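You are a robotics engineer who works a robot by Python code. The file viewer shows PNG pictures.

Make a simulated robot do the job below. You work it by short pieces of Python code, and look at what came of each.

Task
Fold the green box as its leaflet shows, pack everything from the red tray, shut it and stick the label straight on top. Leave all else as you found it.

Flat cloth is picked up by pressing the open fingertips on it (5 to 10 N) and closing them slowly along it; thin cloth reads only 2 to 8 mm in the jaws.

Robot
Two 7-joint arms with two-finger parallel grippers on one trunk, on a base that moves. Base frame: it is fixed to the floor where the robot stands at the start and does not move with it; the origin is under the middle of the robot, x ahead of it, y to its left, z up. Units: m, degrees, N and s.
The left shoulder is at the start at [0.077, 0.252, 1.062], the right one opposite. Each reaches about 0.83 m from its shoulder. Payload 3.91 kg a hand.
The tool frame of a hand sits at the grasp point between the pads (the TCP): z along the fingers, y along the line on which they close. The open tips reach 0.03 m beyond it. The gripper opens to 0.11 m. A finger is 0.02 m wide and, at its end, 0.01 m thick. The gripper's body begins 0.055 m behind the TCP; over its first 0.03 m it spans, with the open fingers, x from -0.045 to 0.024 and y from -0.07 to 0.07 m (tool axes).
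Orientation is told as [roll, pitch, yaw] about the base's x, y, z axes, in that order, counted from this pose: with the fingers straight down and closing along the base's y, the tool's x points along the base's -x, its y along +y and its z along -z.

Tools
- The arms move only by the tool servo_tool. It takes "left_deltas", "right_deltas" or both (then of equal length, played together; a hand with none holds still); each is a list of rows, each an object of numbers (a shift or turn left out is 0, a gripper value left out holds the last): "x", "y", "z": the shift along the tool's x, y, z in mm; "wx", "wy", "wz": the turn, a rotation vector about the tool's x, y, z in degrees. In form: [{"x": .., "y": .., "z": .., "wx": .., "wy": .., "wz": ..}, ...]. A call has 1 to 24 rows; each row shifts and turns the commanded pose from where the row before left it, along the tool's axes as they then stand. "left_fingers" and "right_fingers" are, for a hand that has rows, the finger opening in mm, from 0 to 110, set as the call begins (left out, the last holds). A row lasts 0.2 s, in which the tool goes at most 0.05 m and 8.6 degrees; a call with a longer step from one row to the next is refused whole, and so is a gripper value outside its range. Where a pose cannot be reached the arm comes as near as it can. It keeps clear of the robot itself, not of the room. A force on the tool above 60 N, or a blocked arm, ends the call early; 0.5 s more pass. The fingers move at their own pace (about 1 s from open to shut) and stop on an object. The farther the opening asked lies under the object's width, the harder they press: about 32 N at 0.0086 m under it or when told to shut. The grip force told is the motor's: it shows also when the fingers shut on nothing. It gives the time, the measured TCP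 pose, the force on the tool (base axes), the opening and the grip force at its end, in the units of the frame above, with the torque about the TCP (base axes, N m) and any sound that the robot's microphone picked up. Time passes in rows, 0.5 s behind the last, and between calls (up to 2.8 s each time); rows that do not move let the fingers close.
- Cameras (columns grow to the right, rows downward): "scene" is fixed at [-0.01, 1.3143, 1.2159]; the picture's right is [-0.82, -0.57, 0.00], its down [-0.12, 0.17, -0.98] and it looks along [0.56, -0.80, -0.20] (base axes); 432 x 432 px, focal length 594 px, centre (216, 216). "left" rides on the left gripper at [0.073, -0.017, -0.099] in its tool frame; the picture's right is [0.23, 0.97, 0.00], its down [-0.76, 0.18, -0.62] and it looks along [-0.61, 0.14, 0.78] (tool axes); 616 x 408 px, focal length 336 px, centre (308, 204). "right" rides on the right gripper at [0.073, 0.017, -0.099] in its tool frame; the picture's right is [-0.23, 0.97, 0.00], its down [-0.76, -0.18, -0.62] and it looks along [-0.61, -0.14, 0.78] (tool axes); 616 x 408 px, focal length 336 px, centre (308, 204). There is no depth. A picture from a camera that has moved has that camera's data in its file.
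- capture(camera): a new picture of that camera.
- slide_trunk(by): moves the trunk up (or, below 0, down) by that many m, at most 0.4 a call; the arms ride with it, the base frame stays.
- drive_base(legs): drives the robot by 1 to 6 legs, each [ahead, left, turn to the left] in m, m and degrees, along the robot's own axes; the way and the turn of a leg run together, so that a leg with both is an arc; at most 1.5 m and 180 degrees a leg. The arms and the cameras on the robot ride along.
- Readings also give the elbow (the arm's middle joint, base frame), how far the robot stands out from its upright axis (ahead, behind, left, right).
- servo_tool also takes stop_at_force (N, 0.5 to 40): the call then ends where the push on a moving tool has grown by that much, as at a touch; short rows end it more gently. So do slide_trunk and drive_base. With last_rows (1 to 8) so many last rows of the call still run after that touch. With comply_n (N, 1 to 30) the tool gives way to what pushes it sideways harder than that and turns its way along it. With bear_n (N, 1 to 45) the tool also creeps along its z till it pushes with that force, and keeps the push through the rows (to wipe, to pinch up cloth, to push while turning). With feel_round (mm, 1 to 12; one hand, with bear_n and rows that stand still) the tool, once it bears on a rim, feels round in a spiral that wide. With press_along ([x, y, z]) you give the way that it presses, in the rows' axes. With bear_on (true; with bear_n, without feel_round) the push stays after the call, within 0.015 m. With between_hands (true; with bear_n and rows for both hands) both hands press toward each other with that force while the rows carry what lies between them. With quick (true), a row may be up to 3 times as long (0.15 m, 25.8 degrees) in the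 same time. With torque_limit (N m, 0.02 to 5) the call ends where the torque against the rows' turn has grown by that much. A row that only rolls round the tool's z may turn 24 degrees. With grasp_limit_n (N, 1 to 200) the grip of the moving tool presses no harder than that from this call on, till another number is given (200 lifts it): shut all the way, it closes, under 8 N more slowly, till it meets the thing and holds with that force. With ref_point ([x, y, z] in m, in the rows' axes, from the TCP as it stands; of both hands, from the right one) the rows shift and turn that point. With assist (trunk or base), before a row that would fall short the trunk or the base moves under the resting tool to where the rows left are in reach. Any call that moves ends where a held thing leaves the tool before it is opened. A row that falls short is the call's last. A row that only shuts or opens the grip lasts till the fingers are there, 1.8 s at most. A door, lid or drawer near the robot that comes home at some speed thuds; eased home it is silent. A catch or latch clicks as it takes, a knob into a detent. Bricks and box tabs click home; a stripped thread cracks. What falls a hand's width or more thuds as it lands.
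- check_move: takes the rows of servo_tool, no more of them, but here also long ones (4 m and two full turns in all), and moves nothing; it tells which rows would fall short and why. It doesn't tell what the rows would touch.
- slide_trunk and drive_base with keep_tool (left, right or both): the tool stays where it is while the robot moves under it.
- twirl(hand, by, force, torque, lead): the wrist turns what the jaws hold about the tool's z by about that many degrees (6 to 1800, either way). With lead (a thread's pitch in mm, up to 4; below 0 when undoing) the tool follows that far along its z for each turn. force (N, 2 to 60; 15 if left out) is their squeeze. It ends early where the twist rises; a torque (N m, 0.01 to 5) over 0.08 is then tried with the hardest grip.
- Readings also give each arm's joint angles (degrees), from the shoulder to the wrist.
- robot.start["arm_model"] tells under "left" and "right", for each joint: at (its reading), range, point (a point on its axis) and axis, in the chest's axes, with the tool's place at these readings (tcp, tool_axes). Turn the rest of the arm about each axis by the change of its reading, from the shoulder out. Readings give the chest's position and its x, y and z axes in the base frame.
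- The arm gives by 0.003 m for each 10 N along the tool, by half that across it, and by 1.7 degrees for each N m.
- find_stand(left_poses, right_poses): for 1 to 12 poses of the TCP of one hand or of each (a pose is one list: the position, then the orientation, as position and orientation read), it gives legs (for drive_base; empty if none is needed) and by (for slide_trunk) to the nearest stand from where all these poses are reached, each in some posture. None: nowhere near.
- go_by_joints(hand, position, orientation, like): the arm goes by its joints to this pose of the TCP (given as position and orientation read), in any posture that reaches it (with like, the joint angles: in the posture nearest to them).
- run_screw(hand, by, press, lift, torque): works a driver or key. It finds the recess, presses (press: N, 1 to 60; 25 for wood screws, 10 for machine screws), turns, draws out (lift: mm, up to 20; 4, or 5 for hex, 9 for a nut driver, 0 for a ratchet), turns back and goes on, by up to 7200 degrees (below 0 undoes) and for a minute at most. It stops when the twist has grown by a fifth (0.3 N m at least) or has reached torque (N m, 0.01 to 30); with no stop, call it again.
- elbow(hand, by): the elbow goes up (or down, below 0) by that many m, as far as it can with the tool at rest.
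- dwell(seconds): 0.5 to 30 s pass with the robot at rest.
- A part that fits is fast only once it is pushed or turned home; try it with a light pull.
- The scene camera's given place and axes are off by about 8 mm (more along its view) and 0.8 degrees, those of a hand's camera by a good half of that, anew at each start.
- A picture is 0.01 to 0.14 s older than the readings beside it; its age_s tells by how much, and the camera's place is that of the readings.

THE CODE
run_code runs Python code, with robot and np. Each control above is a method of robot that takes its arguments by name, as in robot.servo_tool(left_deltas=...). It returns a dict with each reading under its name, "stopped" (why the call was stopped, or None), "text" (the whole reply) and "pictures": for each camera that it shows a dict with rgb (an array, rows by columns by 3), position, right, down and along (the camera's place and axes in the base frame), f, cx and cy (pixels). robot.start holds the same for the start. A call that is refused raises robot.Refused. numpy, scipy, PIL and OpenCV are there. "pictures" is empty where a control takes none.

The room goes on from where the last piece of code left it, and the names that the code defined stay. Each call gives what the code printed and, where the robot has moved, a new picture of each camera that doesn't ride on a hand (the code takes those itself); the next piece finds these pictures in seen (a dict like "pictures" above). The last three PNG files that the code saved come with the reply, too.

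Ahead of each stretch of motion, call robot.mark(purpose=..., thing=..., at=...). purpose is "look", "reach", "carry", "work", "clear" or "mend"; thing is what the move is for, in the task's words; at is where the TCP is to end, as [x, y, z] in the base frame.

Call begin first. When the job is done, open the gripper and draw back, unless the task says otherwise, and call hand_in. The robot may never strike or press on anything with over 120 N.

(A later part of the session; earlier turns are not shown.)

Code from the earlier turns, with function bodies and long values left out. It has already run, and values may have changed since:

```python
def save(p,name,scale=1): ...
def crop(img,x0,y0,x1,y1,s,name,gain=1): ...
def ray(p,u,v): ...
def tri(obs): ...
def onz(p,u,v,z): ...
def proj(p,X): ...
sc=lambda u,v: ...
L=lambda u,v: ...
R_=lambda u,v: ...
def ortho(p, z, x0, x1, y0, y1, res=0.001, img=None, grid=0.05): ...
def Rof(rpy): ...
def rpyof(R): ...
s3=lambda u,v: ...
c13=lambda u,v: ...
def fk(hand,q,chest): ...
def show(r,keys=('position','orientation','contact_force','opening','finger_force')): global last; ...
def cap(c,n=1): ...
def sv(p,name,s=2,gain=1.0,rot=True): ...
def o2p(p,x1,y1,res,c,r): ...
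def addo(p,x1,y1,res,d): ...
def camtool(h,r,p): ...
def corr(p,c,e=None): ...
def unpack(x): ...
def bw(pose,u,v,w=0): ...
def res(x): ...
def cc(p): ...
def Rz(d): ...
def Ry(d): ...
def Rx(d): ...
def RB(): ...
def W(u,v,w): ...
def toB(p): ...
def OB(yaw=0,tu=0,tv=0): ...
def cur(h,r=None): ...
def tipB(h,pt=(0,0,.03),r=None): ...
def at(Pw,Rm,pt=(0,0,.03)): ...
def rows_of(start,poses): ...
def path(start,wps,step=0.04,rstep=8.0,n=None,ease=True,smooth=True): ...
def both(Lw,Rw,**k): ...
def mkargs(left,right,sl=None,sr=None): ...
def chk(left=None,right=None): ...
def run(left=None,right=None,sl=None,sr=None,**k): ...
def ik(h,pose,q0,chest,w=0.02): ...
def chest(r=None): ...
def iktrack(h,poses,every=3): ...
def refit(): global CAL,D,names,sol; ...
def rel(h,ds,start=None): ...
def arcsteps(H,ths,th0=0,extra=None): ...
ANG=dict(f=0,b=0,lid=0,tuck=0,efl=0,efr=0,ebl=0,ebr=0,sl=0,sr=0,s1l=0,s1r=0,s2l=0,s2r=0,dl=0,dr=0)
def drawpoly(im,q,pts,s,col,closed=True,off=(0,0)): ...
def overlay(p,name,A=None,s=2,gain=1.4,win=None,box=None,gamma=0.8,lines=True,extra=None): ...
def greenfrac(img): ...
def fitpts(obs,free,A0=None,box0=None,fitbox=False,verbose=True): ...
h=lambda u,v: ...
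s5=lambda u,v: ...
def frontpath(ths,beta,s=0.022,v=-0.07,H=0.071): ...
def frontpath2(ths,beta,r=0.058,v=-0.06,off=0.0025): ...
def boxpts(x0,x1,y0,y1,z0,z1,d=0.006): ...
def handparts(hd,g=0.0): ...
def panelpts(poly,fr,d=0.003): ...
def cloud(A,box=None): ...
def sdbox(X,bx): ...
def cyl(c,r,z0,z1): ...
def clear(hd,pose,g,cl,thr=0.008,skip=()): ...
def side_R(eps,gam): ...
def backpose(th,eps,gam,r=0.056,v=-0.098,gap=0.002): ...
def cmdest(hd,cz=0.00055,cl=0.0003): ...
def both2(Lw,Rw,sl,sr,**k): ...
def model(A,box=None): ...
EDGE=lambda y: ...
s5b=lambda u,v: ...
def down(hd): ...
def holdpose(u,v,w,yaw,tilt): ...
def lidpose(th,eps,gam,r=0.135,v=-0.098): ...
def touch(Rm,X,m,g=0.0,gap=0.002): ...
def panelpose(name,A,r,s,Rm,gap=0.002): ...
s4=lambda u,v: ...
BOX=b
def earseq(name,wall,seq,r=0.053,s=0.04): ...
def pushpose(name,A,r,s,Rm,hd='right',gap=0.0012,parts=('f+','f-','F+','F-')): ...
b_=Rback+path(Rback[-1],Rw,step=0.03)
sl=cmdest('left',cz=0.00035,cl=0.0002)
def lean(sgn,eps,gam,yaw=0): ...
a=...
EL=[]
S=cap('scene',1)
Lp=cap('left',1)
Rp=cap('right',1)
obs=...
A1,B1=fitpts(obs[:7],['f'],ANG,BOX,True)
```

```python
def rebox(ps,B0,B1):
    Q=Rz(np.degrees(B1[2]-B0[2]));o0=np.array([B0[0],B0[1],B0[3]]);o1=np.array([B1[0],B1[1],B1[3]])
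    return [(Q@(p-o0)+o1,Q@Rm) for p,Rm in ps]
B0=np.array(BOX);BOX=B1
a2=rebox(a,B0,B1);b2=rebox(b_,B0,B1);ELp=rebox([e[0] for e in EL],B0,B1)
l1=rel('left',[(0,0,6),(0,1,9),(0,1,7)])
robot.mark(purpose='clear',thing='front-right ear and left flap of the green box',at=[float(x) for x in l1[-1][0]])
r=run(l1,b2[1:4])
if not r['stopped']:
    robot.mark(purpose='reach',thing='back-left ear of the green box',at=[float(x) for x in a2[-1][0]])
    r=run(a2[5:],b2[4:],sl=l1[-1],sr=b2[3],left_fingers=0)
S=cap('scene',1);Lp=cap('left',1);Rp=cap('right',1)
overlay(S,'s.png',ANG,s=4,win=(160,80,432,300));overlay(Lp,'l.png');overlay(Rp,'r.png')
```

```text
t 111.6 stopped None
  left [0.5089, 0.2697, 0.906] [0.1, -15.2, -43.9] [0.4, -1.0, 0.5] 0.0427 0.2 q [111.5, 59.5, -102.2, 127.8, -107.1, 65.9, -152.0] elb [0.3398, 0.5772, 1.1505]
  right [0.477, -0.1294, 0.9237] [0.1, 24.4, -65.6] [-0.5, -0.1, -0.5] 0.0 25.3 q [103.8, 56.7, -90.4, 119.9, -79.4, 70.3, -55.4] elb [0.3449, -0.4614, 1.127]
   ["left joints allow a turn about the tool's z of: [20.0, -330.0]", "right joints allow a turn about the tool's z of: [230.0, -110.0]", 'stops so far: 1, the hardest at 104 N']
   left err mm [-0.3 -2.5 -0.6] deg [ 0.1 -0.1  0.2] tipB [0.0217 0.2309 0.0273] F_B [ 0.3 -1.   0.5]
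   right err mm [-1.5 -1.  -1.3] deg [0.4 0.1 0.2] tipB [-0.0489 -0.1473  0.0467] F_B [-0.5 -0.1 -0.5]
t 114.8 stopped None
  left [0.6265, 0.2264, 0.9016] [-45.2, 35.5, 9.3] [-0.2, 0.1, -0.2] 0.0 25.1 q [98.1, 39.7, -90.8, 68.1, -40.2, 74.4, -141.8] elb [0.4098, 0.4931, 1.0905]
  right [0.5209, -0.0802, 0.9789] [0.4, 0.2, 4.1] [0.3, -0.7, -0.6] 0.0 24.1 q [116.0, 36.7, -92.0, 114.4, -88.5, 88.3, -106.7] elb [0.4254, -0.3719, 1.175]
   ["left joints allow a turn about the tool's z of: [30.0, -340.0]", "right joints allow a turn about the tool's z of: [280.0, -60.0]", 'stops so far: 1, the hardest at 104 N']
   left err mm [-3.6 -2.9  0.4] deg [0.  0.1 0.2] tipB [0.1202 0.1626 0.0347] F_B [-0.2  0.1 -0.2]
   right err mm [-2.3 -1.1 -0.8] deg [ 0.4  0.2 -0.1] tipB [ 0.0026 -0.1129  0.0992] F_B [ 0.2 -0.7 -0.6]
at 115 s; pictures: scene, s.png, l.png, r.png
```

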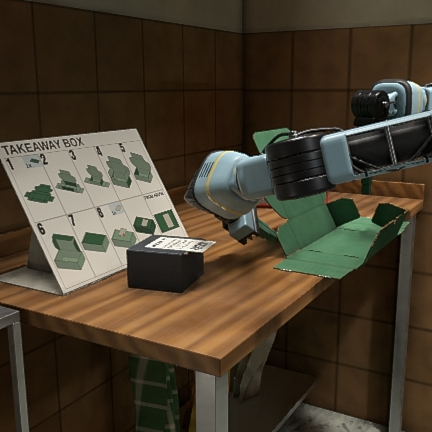

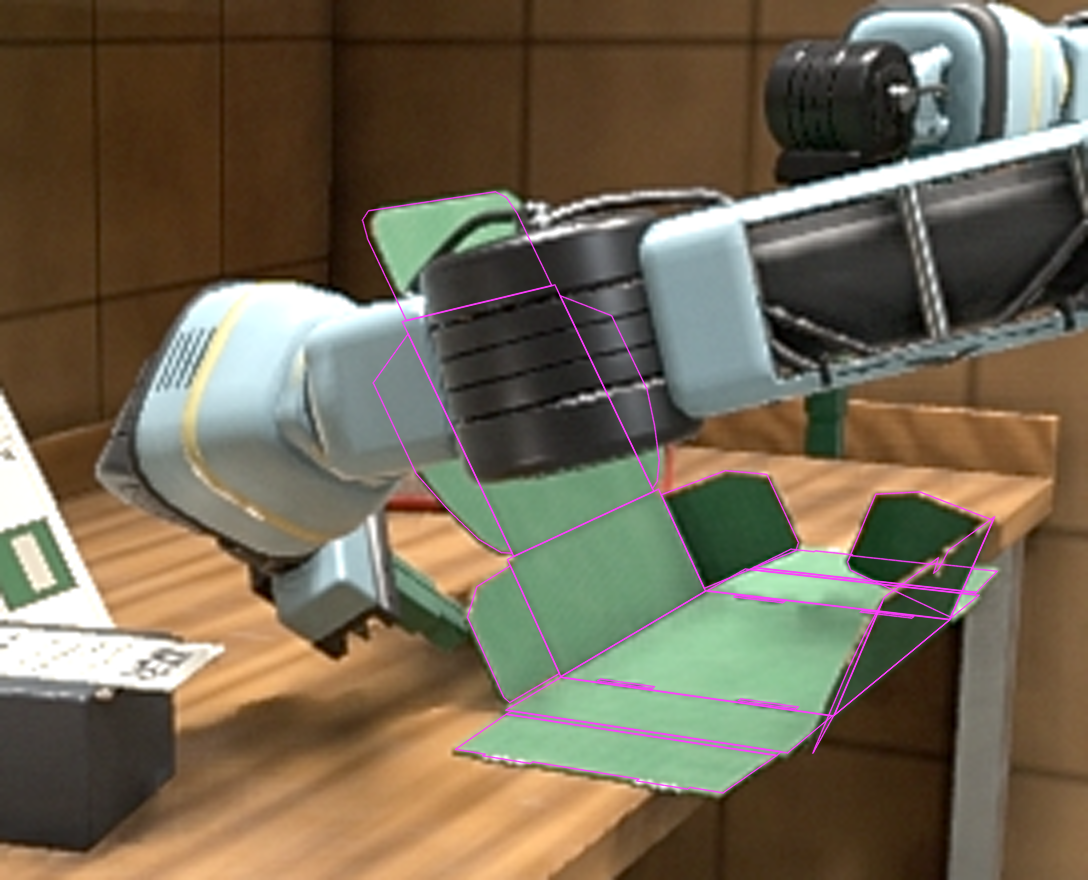

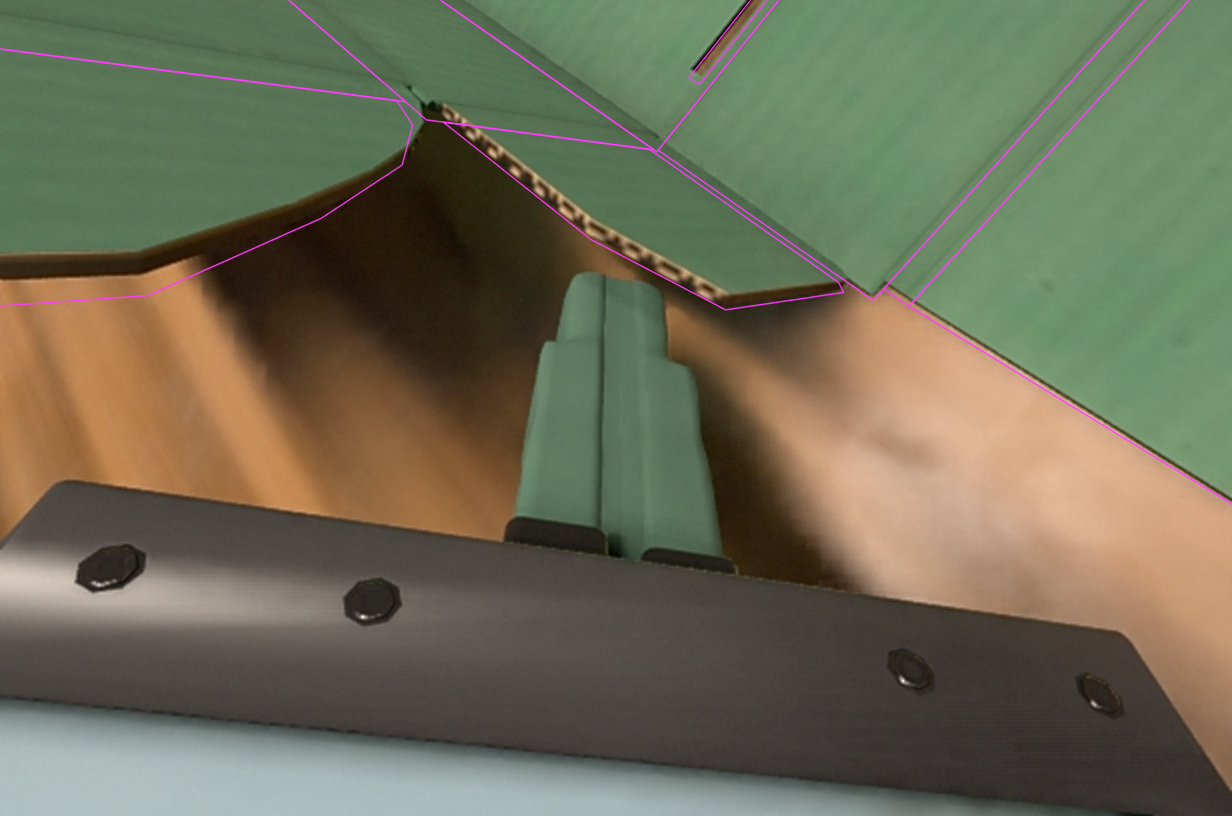

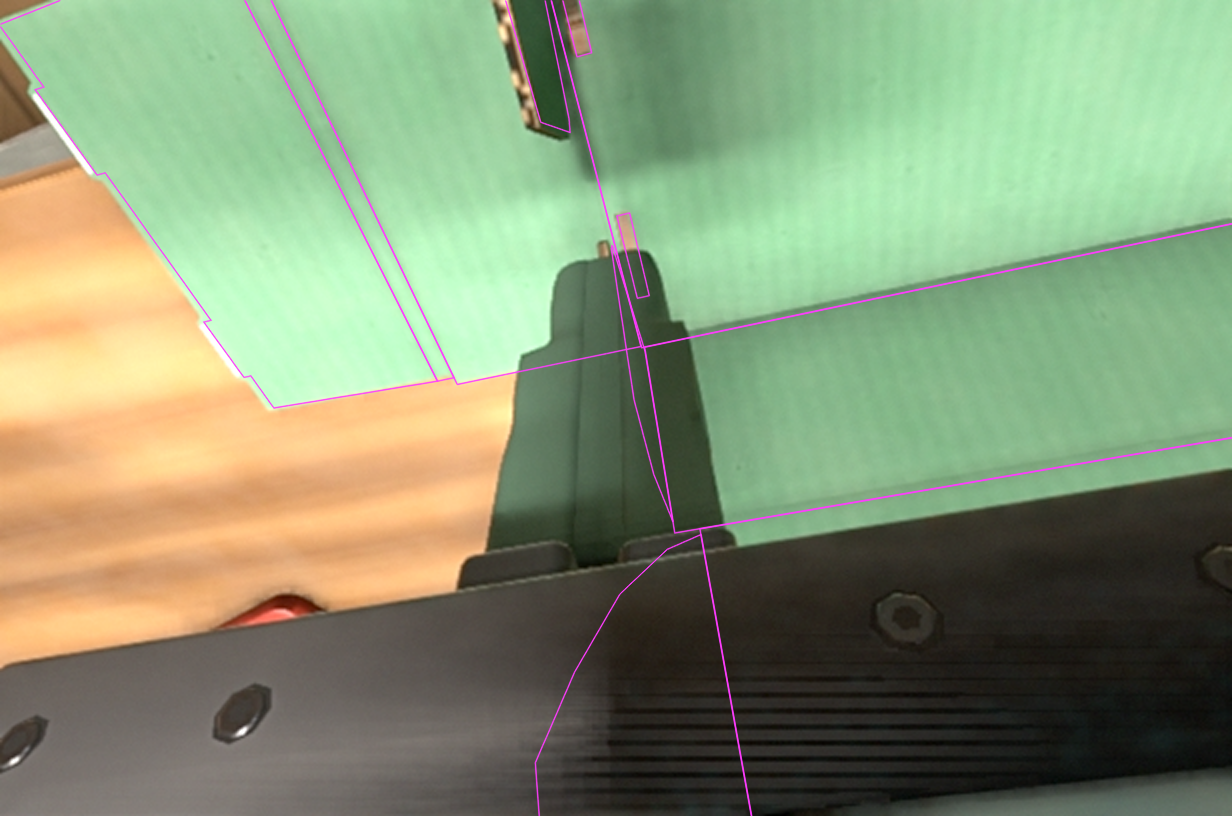

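```python
cl=cloud(ANG)
hp=at(W(0.005,-0.112,0.006),OB(0))
print(clear('right',at(W(0.005,-0.112,0.002),OB(0)),0.07,cl,0.008,skip=('base','sr')))
rows=[at(W(0.004,-0.112,w),OB(0)) for w in (0.097,0.09,0.072,0.048,0.025,0.011,0.006)]
robot.mark(purpose='reach',thing='base of the green box, to hold it down',at=[float(x) for x in rows[-1][0]])
r=run(None,rows,sr=b2[-1],right_fingers=70)
if not r['stopped']:
    robot.mark(purpose='work',thing='hold the base of the green box down',at=[float(x) for x in rows[-1][0]-[0,0,.004]])
    r=robot.servo_tool(right_deltas=[{'x':0}]*4,bear_n=30,bear_on=True);show(r);print(tipB('right'))
S=cap('scene',1);Lp=cap('left',1);Rp=cap('right',1)
overlay(S,'s.png',ANG,s=4,win=(160,80,432,300));overlay(Lp,'l.png');overlay(Rp,'r.png')
```

```text
['f+/table 2', 'f-/table 2']
t 117.4 stopped None
  left [0.6265, 0.2268, 0.9015] [-45.3, 35.5, 9.4] [0.6, -0.7, -0.7] 0.0 24.9 q [99.1, 39.8, -92.4, 68.2, -39.0, 73.8, -142.5] elb [0.4097, 0.495, 1.0927]
  right [0.5191, -0.0817, 0.8845] [0.1, 0.0, 4.0] [-0.8, -0.5, -0.1] 0.0698 0.0 q [107.9, 35.8, -99.0, 112.6, -99.4, 80.3, -106.3] elb [0.4246, -0.3679, 1.1314]
   ["right joints allow a turn about the tool's z of: [280.0, -60.0]", 'stops so far: 1, the hardest at 104 N']
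   right err mm [-3.2 -2.5 -1.2] deg [ 0.1  0.  -0.2] tipB [ 0.0008 -0.1144  0.0048] F_B [-0.8 -0.4 -0.1]
t 118.4 stopped None
  left [0.6251, 0.2277, 0.9003] [-45.3, 35.3, 9.5] [-0.3, 0.2, -0.4] 0.0 24.8 q [98.9, 39.7, -92.5, 68.0, -39.0, 73.8, -142.6] elb [0.41, 0.4963, 1.0901]
  right [0.5192, -0.0812, 0.883] [0.1, -0.3, 4.0] [-2.8, -5.1, 30.3] 0.0696 0.4 q [107.5, 35.7, -99.0, 112.2, -99.9, 80.2, -106.5] elb [0.4254, -0.3685, 1.1309]
   ["right joints allow a turn about the tool's z of: [290.0, -60.0]", 'stops so far: 1, the hardest at 104 N']
[ 0.0011 -0.1139  0.0033]
at 118 s; pictures: scene, s.png, l.png, r.png
```

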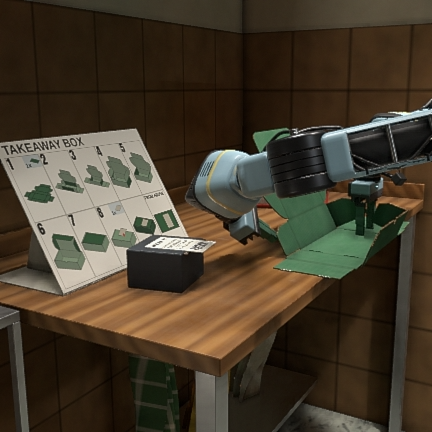

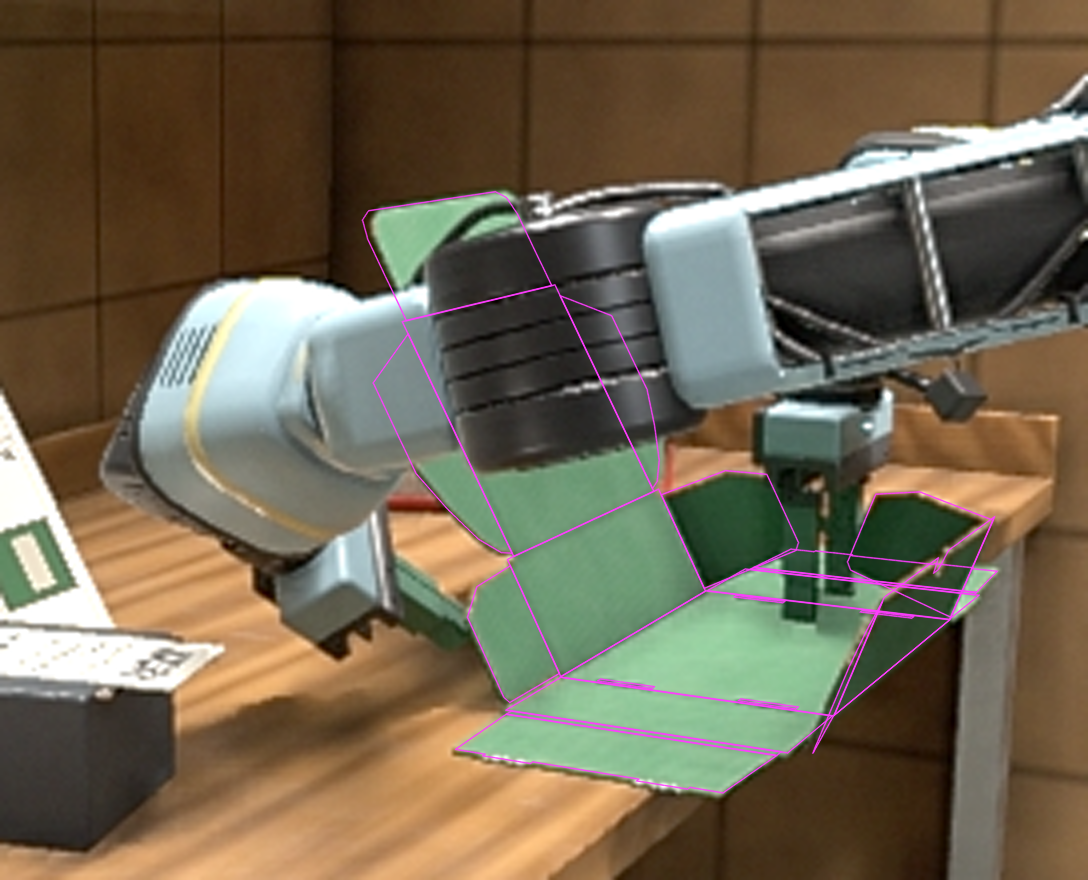

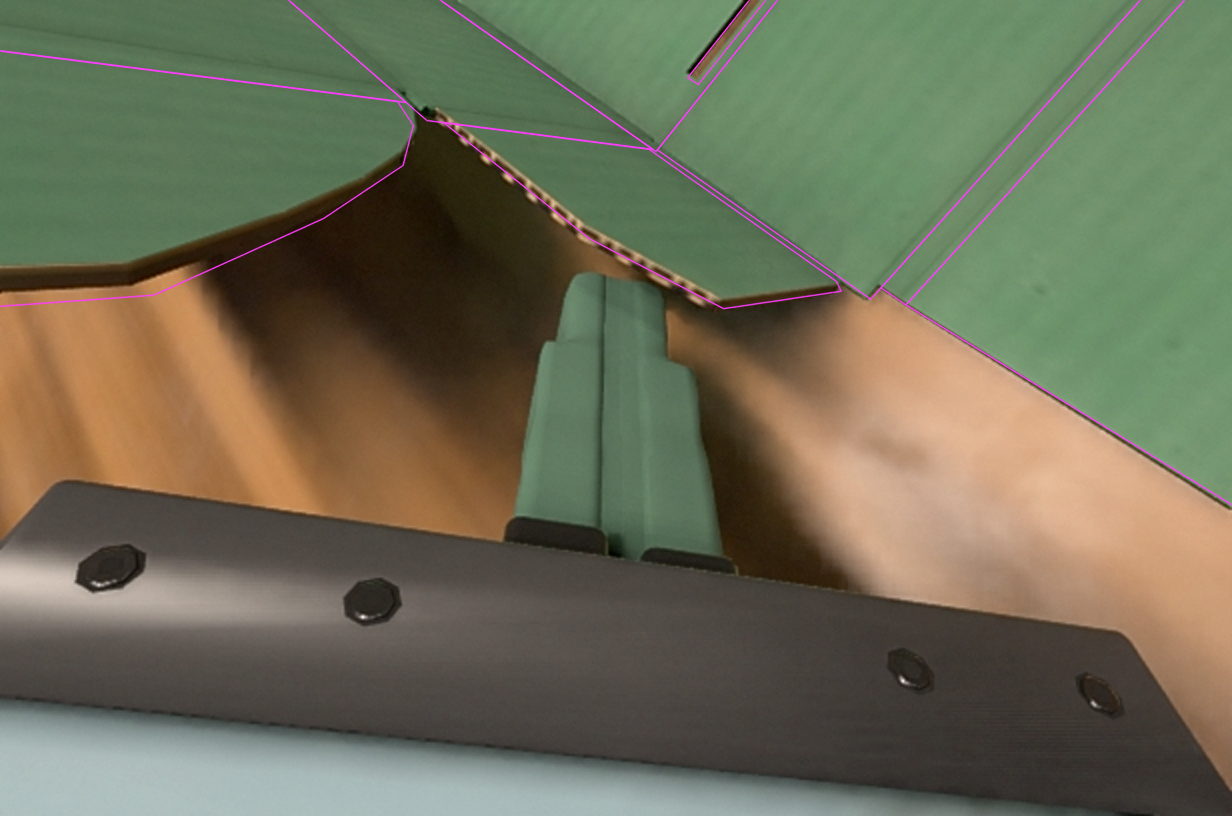

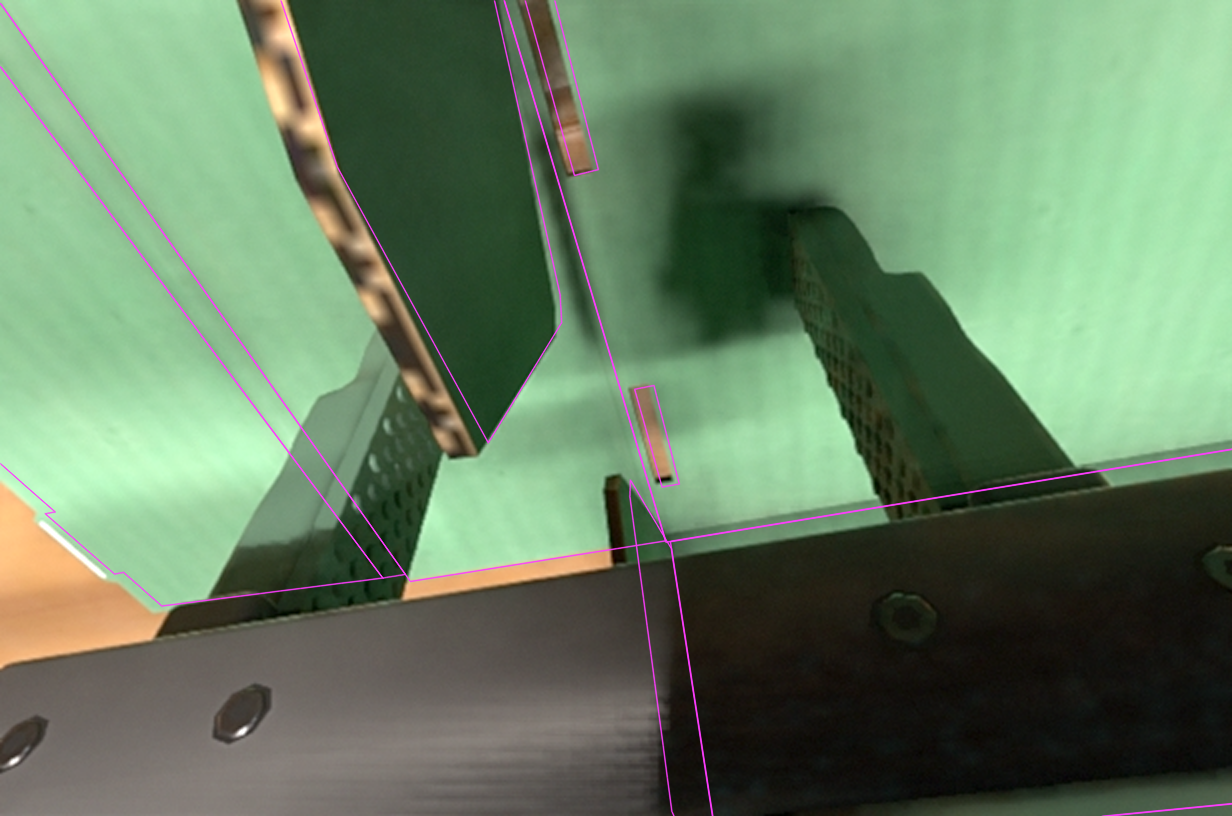

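```python
rows=ELp+[ELp[-1]]*8
robot.mark(purpose='work',thing='fold the back-left ear of the green box in',at=[float(x) for x in rows[-1][0]])
r=run(rows,None,sl=a2[-1])
print('right',tipB('right'),r['right_contact_force'])
S=cap('scene',1);Lp=cap('left',1);Rp=cap('right',1)
A=dict(ANG,ebl=155,b=60)
overlay(S,'s.png',A,s=4,win=(160,80,432,300));overlay(Lp,'l.png',A);overlay(Rp,'r.png',A)
```

```text
t 123.3 stopped None
  left [0.5608, 0.1259, 0.9131] [-49.4, 8.9, 27.3] [0.0, 1.0, 0.2] 0.0 25.2 q [113.6, 46.1, -113.2, 115.4, -104.1, 19.1, -74.4] elb [0.3971, 0.5256, 1.1501]
  right [0.5193, -0.0811, 0.883] [0.1, -0.3, 4.0] [-3.5, -5.3, 28.6] 0.0696 0.1 q [107.8, 35.7, -98.8, 112.4, -99.7, 80.4, -106.4] elb [0.4262, -0.3737, 1.1251]
   ["left joints allow a turn about the tool's z of: [160.0, -260.0]", 'stops so far: 1, the hardest at 104 N']
   left err mm [-1.8 -3.6 -1.5] deg [ 0.1 -0.2  0.3] tipB [0.0638 0.0674 0.0441] F_B [0.1 1.  0.2]
right [ 0.0012 -0.1138  0.0033] [-3.5, -5.3, 28.6]
at 123 s; pictures: scene, s.png, l.png, r.png
```

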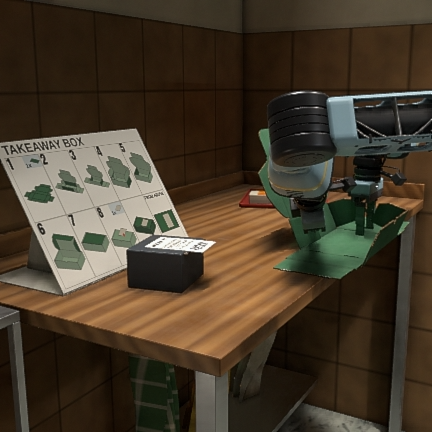

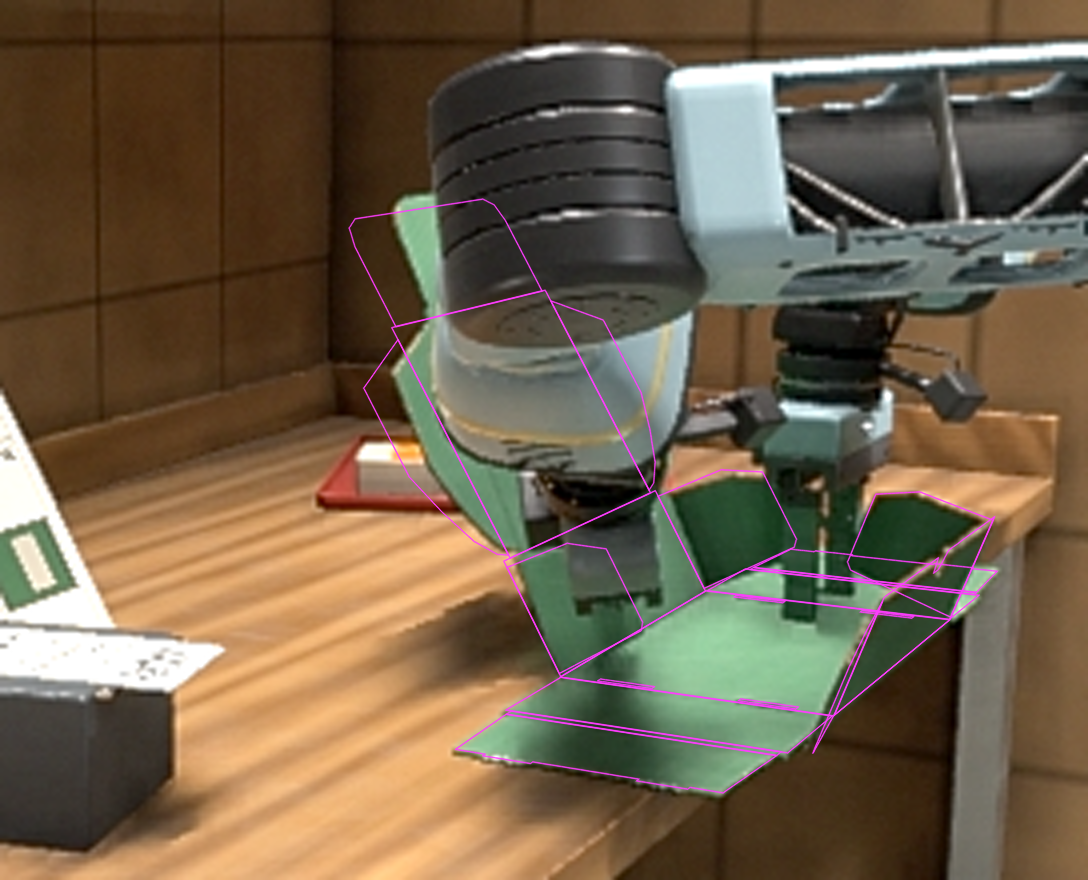

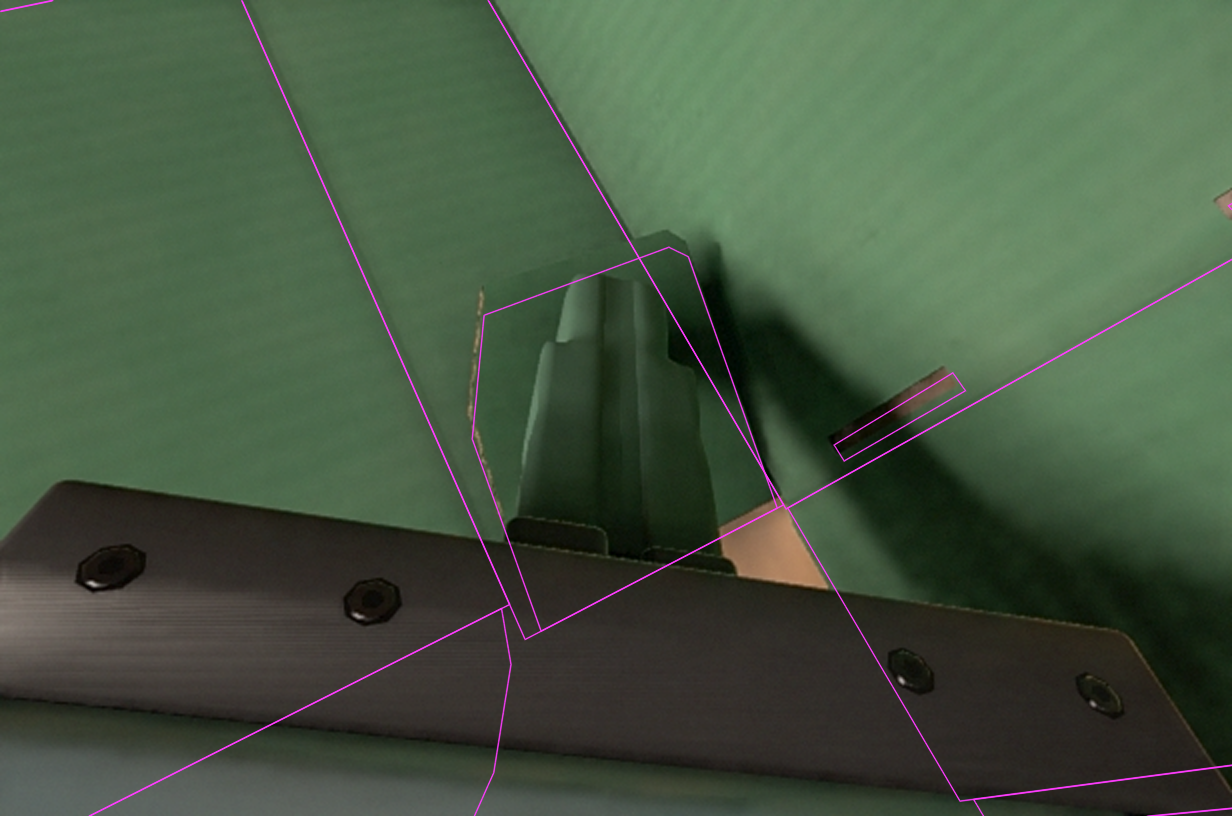

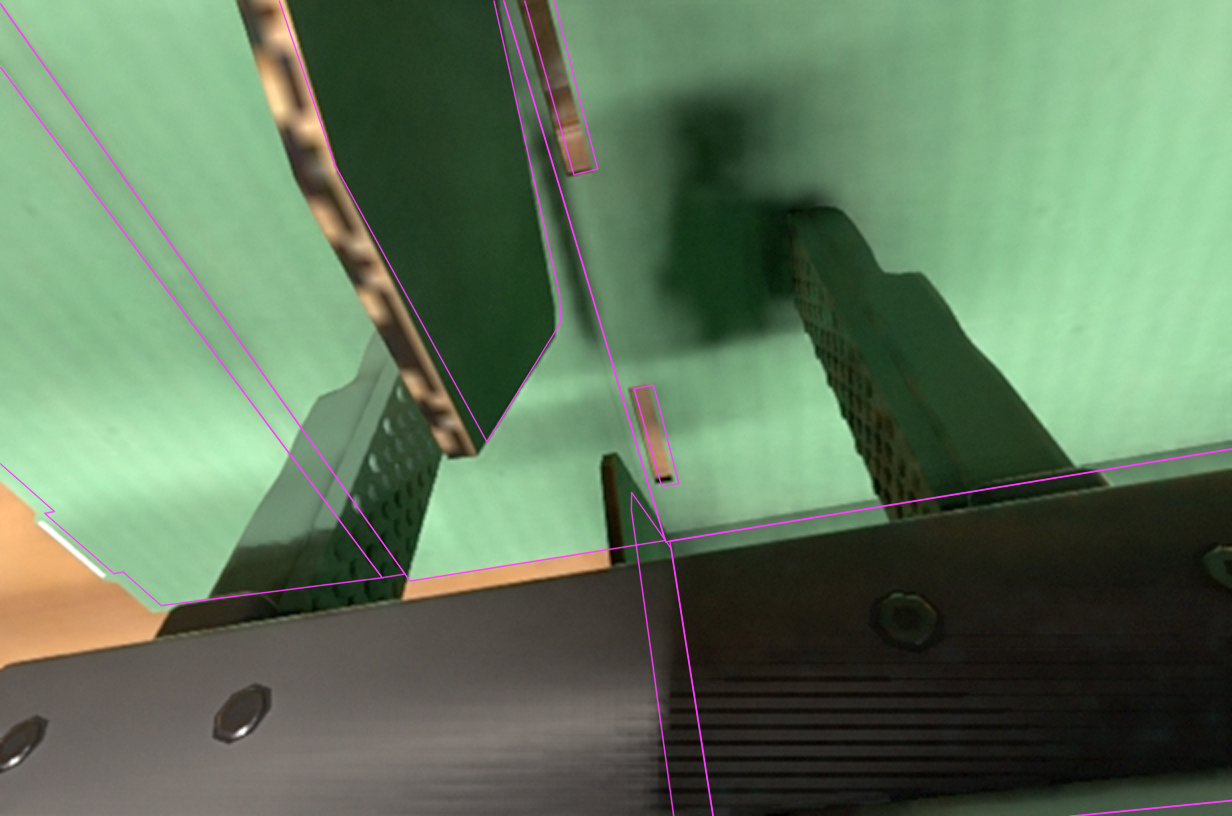

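```python
ANG.update(ebl=90,b=66,efl=-6)
def earL(yaw,epss=(34,50),gams=(-4,20),f0=71):
    out=[]
    phis=[-4,10,24,40,56,72,88,104,120,135,147,155]
    dws=[2,9,12,11,9,6,3,0,-3,-6,-8,-9]
    for i,(ph,dw) in enumerate(zip(phis,dws)):
        t=i/(len(phis)-1);A=dict(ANG,efl=ph,f=f0+dw)
        Rm=lean(1,epss[0]+(epss[1]-epss[0])*t,gams[0]+(gams[1]-gams[0])*t,yaw)
        out.append((pushpose('efl',A,0.053,0.035,Rm,'left'),A))
    return out
for yaw in (0,):
    E2=earL(yaw)
    for ps,A in E2: print(np.round(toB(ps[0]+ps[1]@[0,0,.03]),4),A['efl'],clear('left',ps,0,cloud(A),0.008))
    st=(E2[0][0][0]+RB()@[-0.014,0,-0.001],E2[0][0][1])
    wps=[at(W(0.047,0.105,0.054),ELp[-1][1]),at(W(0.04,0.15,0.056),lean(1,41,-8,0)),at(W(-0.03,0.20,0.06),lean(1,36,-5,0)),at(W(-0.09,0.215,0.05),lean(1,34,-4,0)),at(W(-0.115,0.2,0.04),st[1]),st]
    go=path(ELp[-1],wps,step=0.04)
    cl=cloud(ANG)
    for ps in go: print(np.round(toB(ps[0]+ps[1]@[0,0,.03]),4),np.round(rpyof(ps[1])),clear('left',ps,0,cl,0.008))
    r_=robot.check_move(**mkargs(go+[e[0] for e in E2],None,sl=ELp[-1]));print(r_['text'][:900])
    iktrack('left',go+[e[0] for e in E2],2)
```

```text
[-0.1082  0.174   0.0261] -4 ['f+/efl 5', 'f-/efl 2', 'F-/efl 4']
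[-0.0875  0.1749  0.0311] 10 ['f+/efl 5', 'f-/efl 2', 'F-/efl 5']
[-0.0729  0.1726  0.0321] 24 ['f+/efl 5', 'f-/efl 2']
[-0.0605  0.1661  0.0338] 40 ['f+/efl 6', 'f-/efl 2']
[-0.0514  0.1562  0.0366] 56 ['f+/efl 7', 'f-/efl 2']
[-0.0463  0.1438  0.0401] 72 ['f-/efl 2']
[-0.0432  0.1298  0.0431] 88 ['f-/efl 2']
[-0.0371  0.1145  0.0452] 104 ['f-/efl 2']
[-0.0377  0.0981  0.0454] 120 ['f+/efl 7', 'f-/efl 2']
[-0.0463  0.0859  0.0439] 135 ['f+/efl 6', 'f-/efl 3']
[-0.0551  0.0778  0.0414] 147 ['f+/efl 5', 'f-/efl 2']
[-0.0614  0.073   0.0394] 155 ['f+/efl 4', 'f-/efl 2']
[0.0544 0.0885 0.0506] [-49.   9.  27.] ['f+/ebl 0', 'f-/ebl 4', 'F+/ebl -6', 'F-/ebl -5']
[0.0451 0.115  0.0547] [-49.   7.  24.] ['f+/ebl -3', 'f-/ebl -4']
[0.043  0.1337 0.0555] [-49.   3.  18.] ['f-/ebl 7']
[0.0391 0.1524 0.0562] [-49.   0.  12.] []
[0.0144 0.1764 0.0582] [-51.   0.  11.] []
[-0.0236  0.1976  0.0598] [-54.   0.   9.] []
[-0.0595  0.2094  0.057 ] [-55.   0.   9.] []
[-0.0949  0.2145  0.0486] [-56.   0.   8.] []
[-0.1187  0.1912  0.0348] [-56.   0.   8.] ['f-/efl 7']
[-0.1222  0.174   0.0251] [-56.   0.   8.] []
every row is in reach
0 [ 115.   50. -114.  118. -100.   19.  -79.] 0.0 0.0 [0.38 0.54 1.16]
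2 [ 112.   59. -109.  119.  -78.   25. -115.] 0.0 0.0 [0.34 0.58 1.15]
4 [ 107.   68. -104.  122.  -66.   30. -139.] 0.0 0.0 [0.29 0.6  1.14]
6 [ 102.   82. -105.  132.  -60.   29. -153.] 0.0 0.0 [0.22 0.63 1.14]
8 [  97.   84. -111.  140.  -73.   21. -147.] 0.0 0.0 [0.2  0.63 1.13]
10 [  97.   78. -111.  138.  -79.   18. -140.] 0.0 0.0 [0.23 0.63 1.13]
12 [ 100.   74. -107.  132.  -70.   27. -145.] 0.0 0.0 [0.26 0.62 1.13]
14 [ 103.   67. -105.  127.  -69.   33. -143.] 0.0 0.0 [0.29 0.6  1.13]
16 [ 106.   60. -105.  125.  -71.   36. -139.] 0.0 0.0 [0.33 0.58 1.13]
18 [ 109.   52. -105.  121.  -72.   39. -136.] 0.0 0.0 [0.37 0.55 1.14]
20 [ 110.   47. -106.  122.  -75.   40. -132.] 0.0 0.0 [0.39 0.53 1.14]
21 [ 111.   45. -107.  122.  -76.   41. -131.] 0.0 0.0 [0.4  0.52 1.14]
at 123 s; pictures: scene
```

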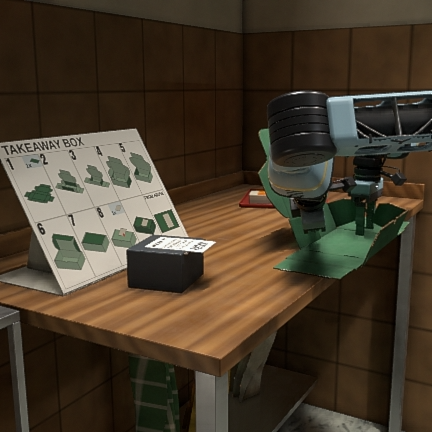

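```python
wps=[at(W(0.047,0.105,0.054),ELp[-1][1]),at(W(0.04,0.15,0.056),lean(1,41,-8,0)),at(W(-0.03,0.20,0.06),lean(1,36,-5,0)),at(W(-0.092,0.217,0.05),lean(1,34,-4,0)),at(W(-0.119,0.202,0.04),st[1]),st]
go=path(ELp[-1],wps,step=0.04)
robot.mark(purpose='reach',thing='front-left ear of the green box',at=[float(x) for x in go[-1][0]])
r=run(go,None,sl=ELp[-1])
S=cap('scene',1);Lp=cap('left',1);Rp=cap('right',1)
overlay(S,'s.png',ANG,s=4,win=(160,80,432,300));overlay(Lp,'l.png');overlay(Rp,'r.png')
```

```text
t 125.9 stopped None
  left [0.3685, 0.2182, 0.8898] [-56.1, -0.3, 8.4] [0.4, -0.2, -0.4] 0.0 24.8 q [96.8, 79.0, -114.0, 140.8, -88.4, 15.9, -133.0] elb [0.231, 0.626, 1.1264]
  right [0.5193, -0.081, 0.883] [0.1, -0.3, 4.0] [-4.1, -4.6, 31.6] 0.0696 0.2 q [107.6, 35.7, -98.9, 112.3, -99.8, 80.3, -106.5] elb [0.4262, -0.3737, 1.1251]
   ["left joints allow a turn about the tool's z of: [40.0, -320.0]", 'stops so far: 1, the hardest at 104 N']
   left err mm [-3.5 -3.2 -1.8] deg [-0.1 -0.3  0.2] tipB [-0.1255  0.1708  0.0234] F_B [ 0.4 -0.2 -0.4]
at 126 s; pictures: scene, s.png, l.png, r.png
```

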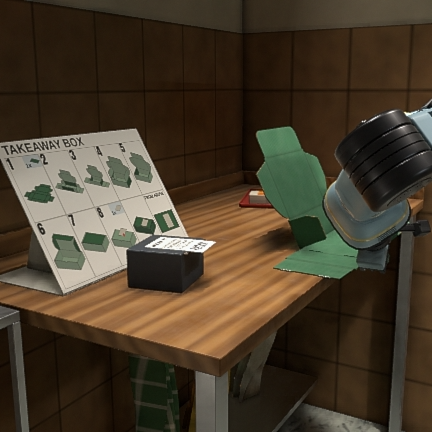

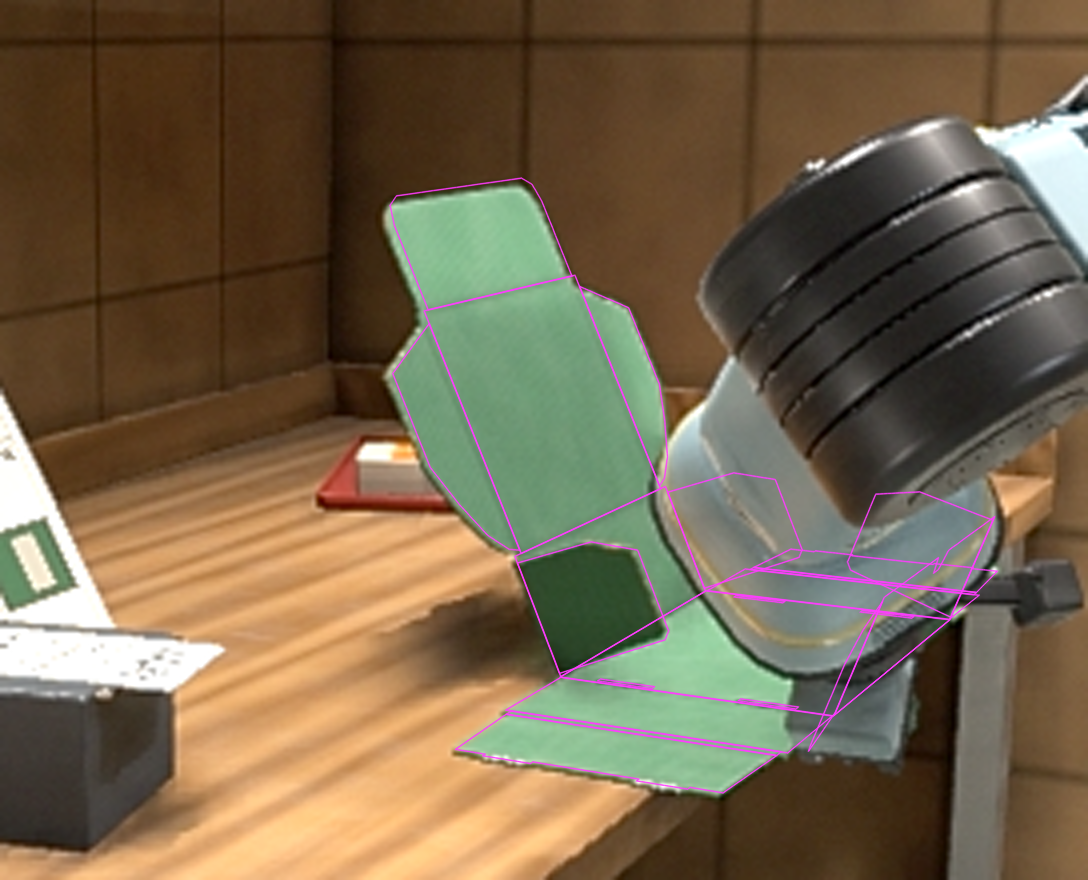

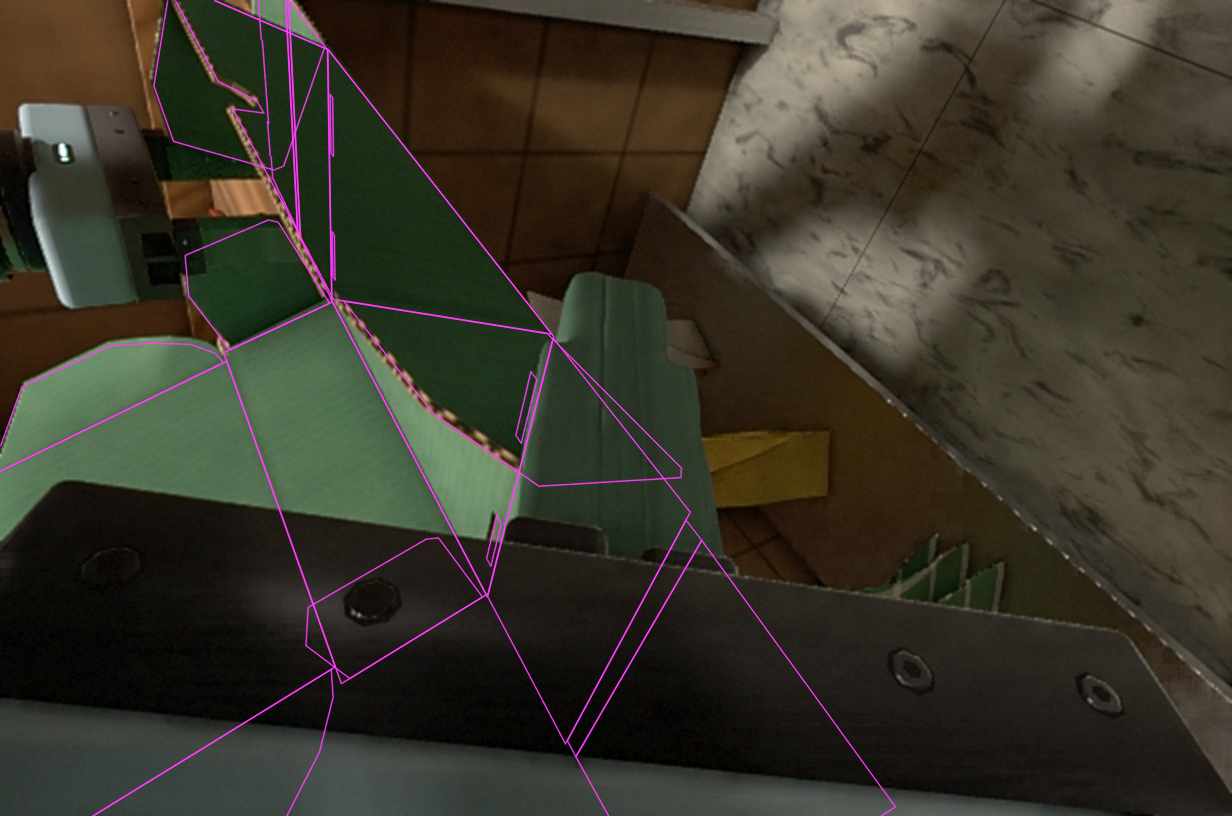

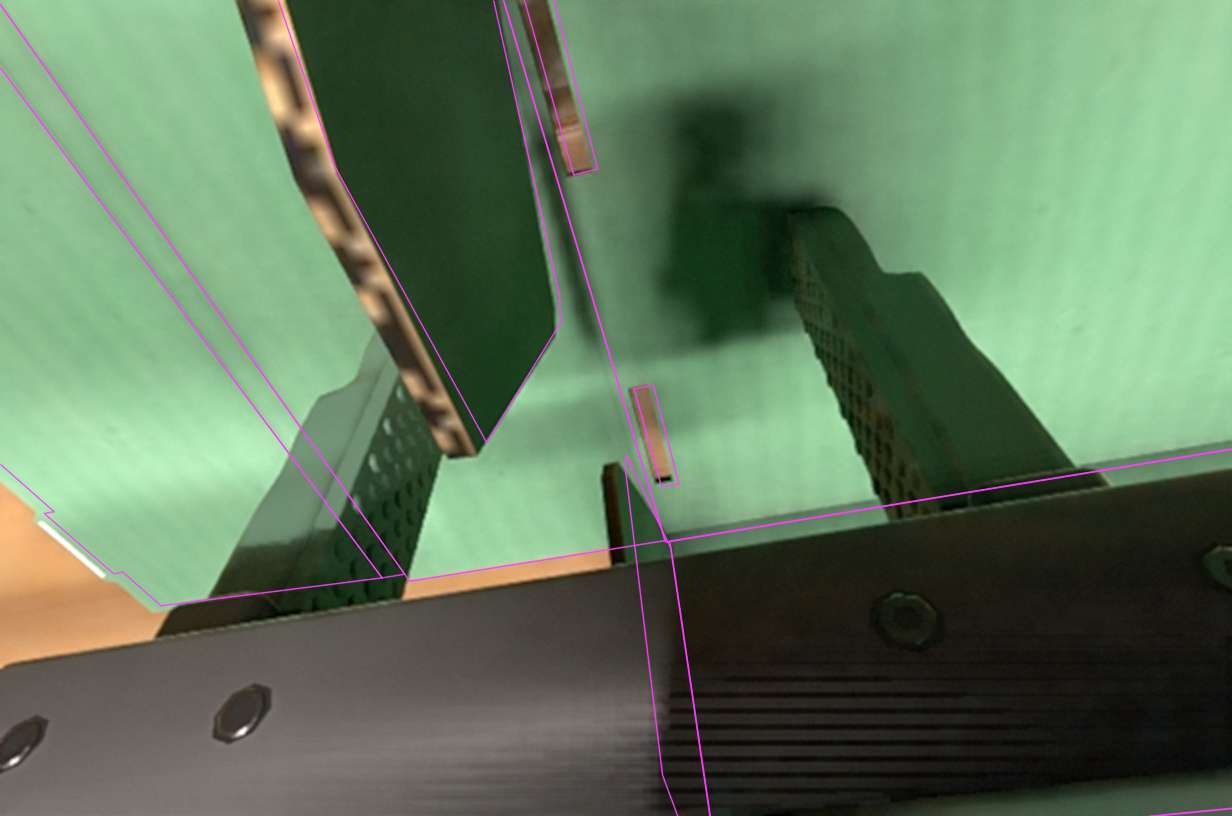

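```python
E2p=[(e[0][0]+RB()@[0.001,0.001,0.0015],e[0][1]) for e in E2]
rows=E2p+[E2p[-1]]*8
robot.mark(purpose='work',thing='fold the front-left ear of the green box in',at=[float(x) for x in rows[-1][0]])
r=run(rows,None,sl=go[-1])
print('right',tipB('right'),r['right_contact_force'])
S=cap('scene',1);Lp=cap('left',1);Rp=cap('right',1)
A=dict(ANG,efl=155,f=66)
overlay(S,'s.png',A,s=4,win=(160,80,432,300));overlay(Lp,'l.png',A);overlay(Rp,'r.png',A)
```

```text
t 129.9 stopped None
  left [0.4477, 0.1191, 0.9127] [-39.9, -0.1, -15.5] [-0.5, 0.3, 0.6] 0.0 25.1 q [113.3, 44.6, -110.0, 122.3, -75.3, 38.9, -131.2] elb [0.4017, 0.5187, 1.1525]
  right [0.5194, -0.0809, 0.883] [0.1, -0.3, 4.0] [-3.3, -4.7, 30.6] 0.0696 0.1 q [107.5, 35.7, -98.9, 112.2, -99.9, 80.2, -106.5] elb [0.4269, -0.3697, 1.1279]
   ["left joints allow a turn about the tool's z of: [40.0, -360.0]", 'stops so far: 1, the hardest at 104 N']
   left err mm [-1.8 -1.2 -0.9] deg [ 0.1 -0.1  0.3] tipB [-0.0621  0.0729  0.04  ] F_B [-0.5  0.3  0.6]
right [ 0.0014 -0.1137  0.0033] [-3.3, -4.7, 30.6]
at 130 s; pictures: scene, s.png, l.png, r.png
```

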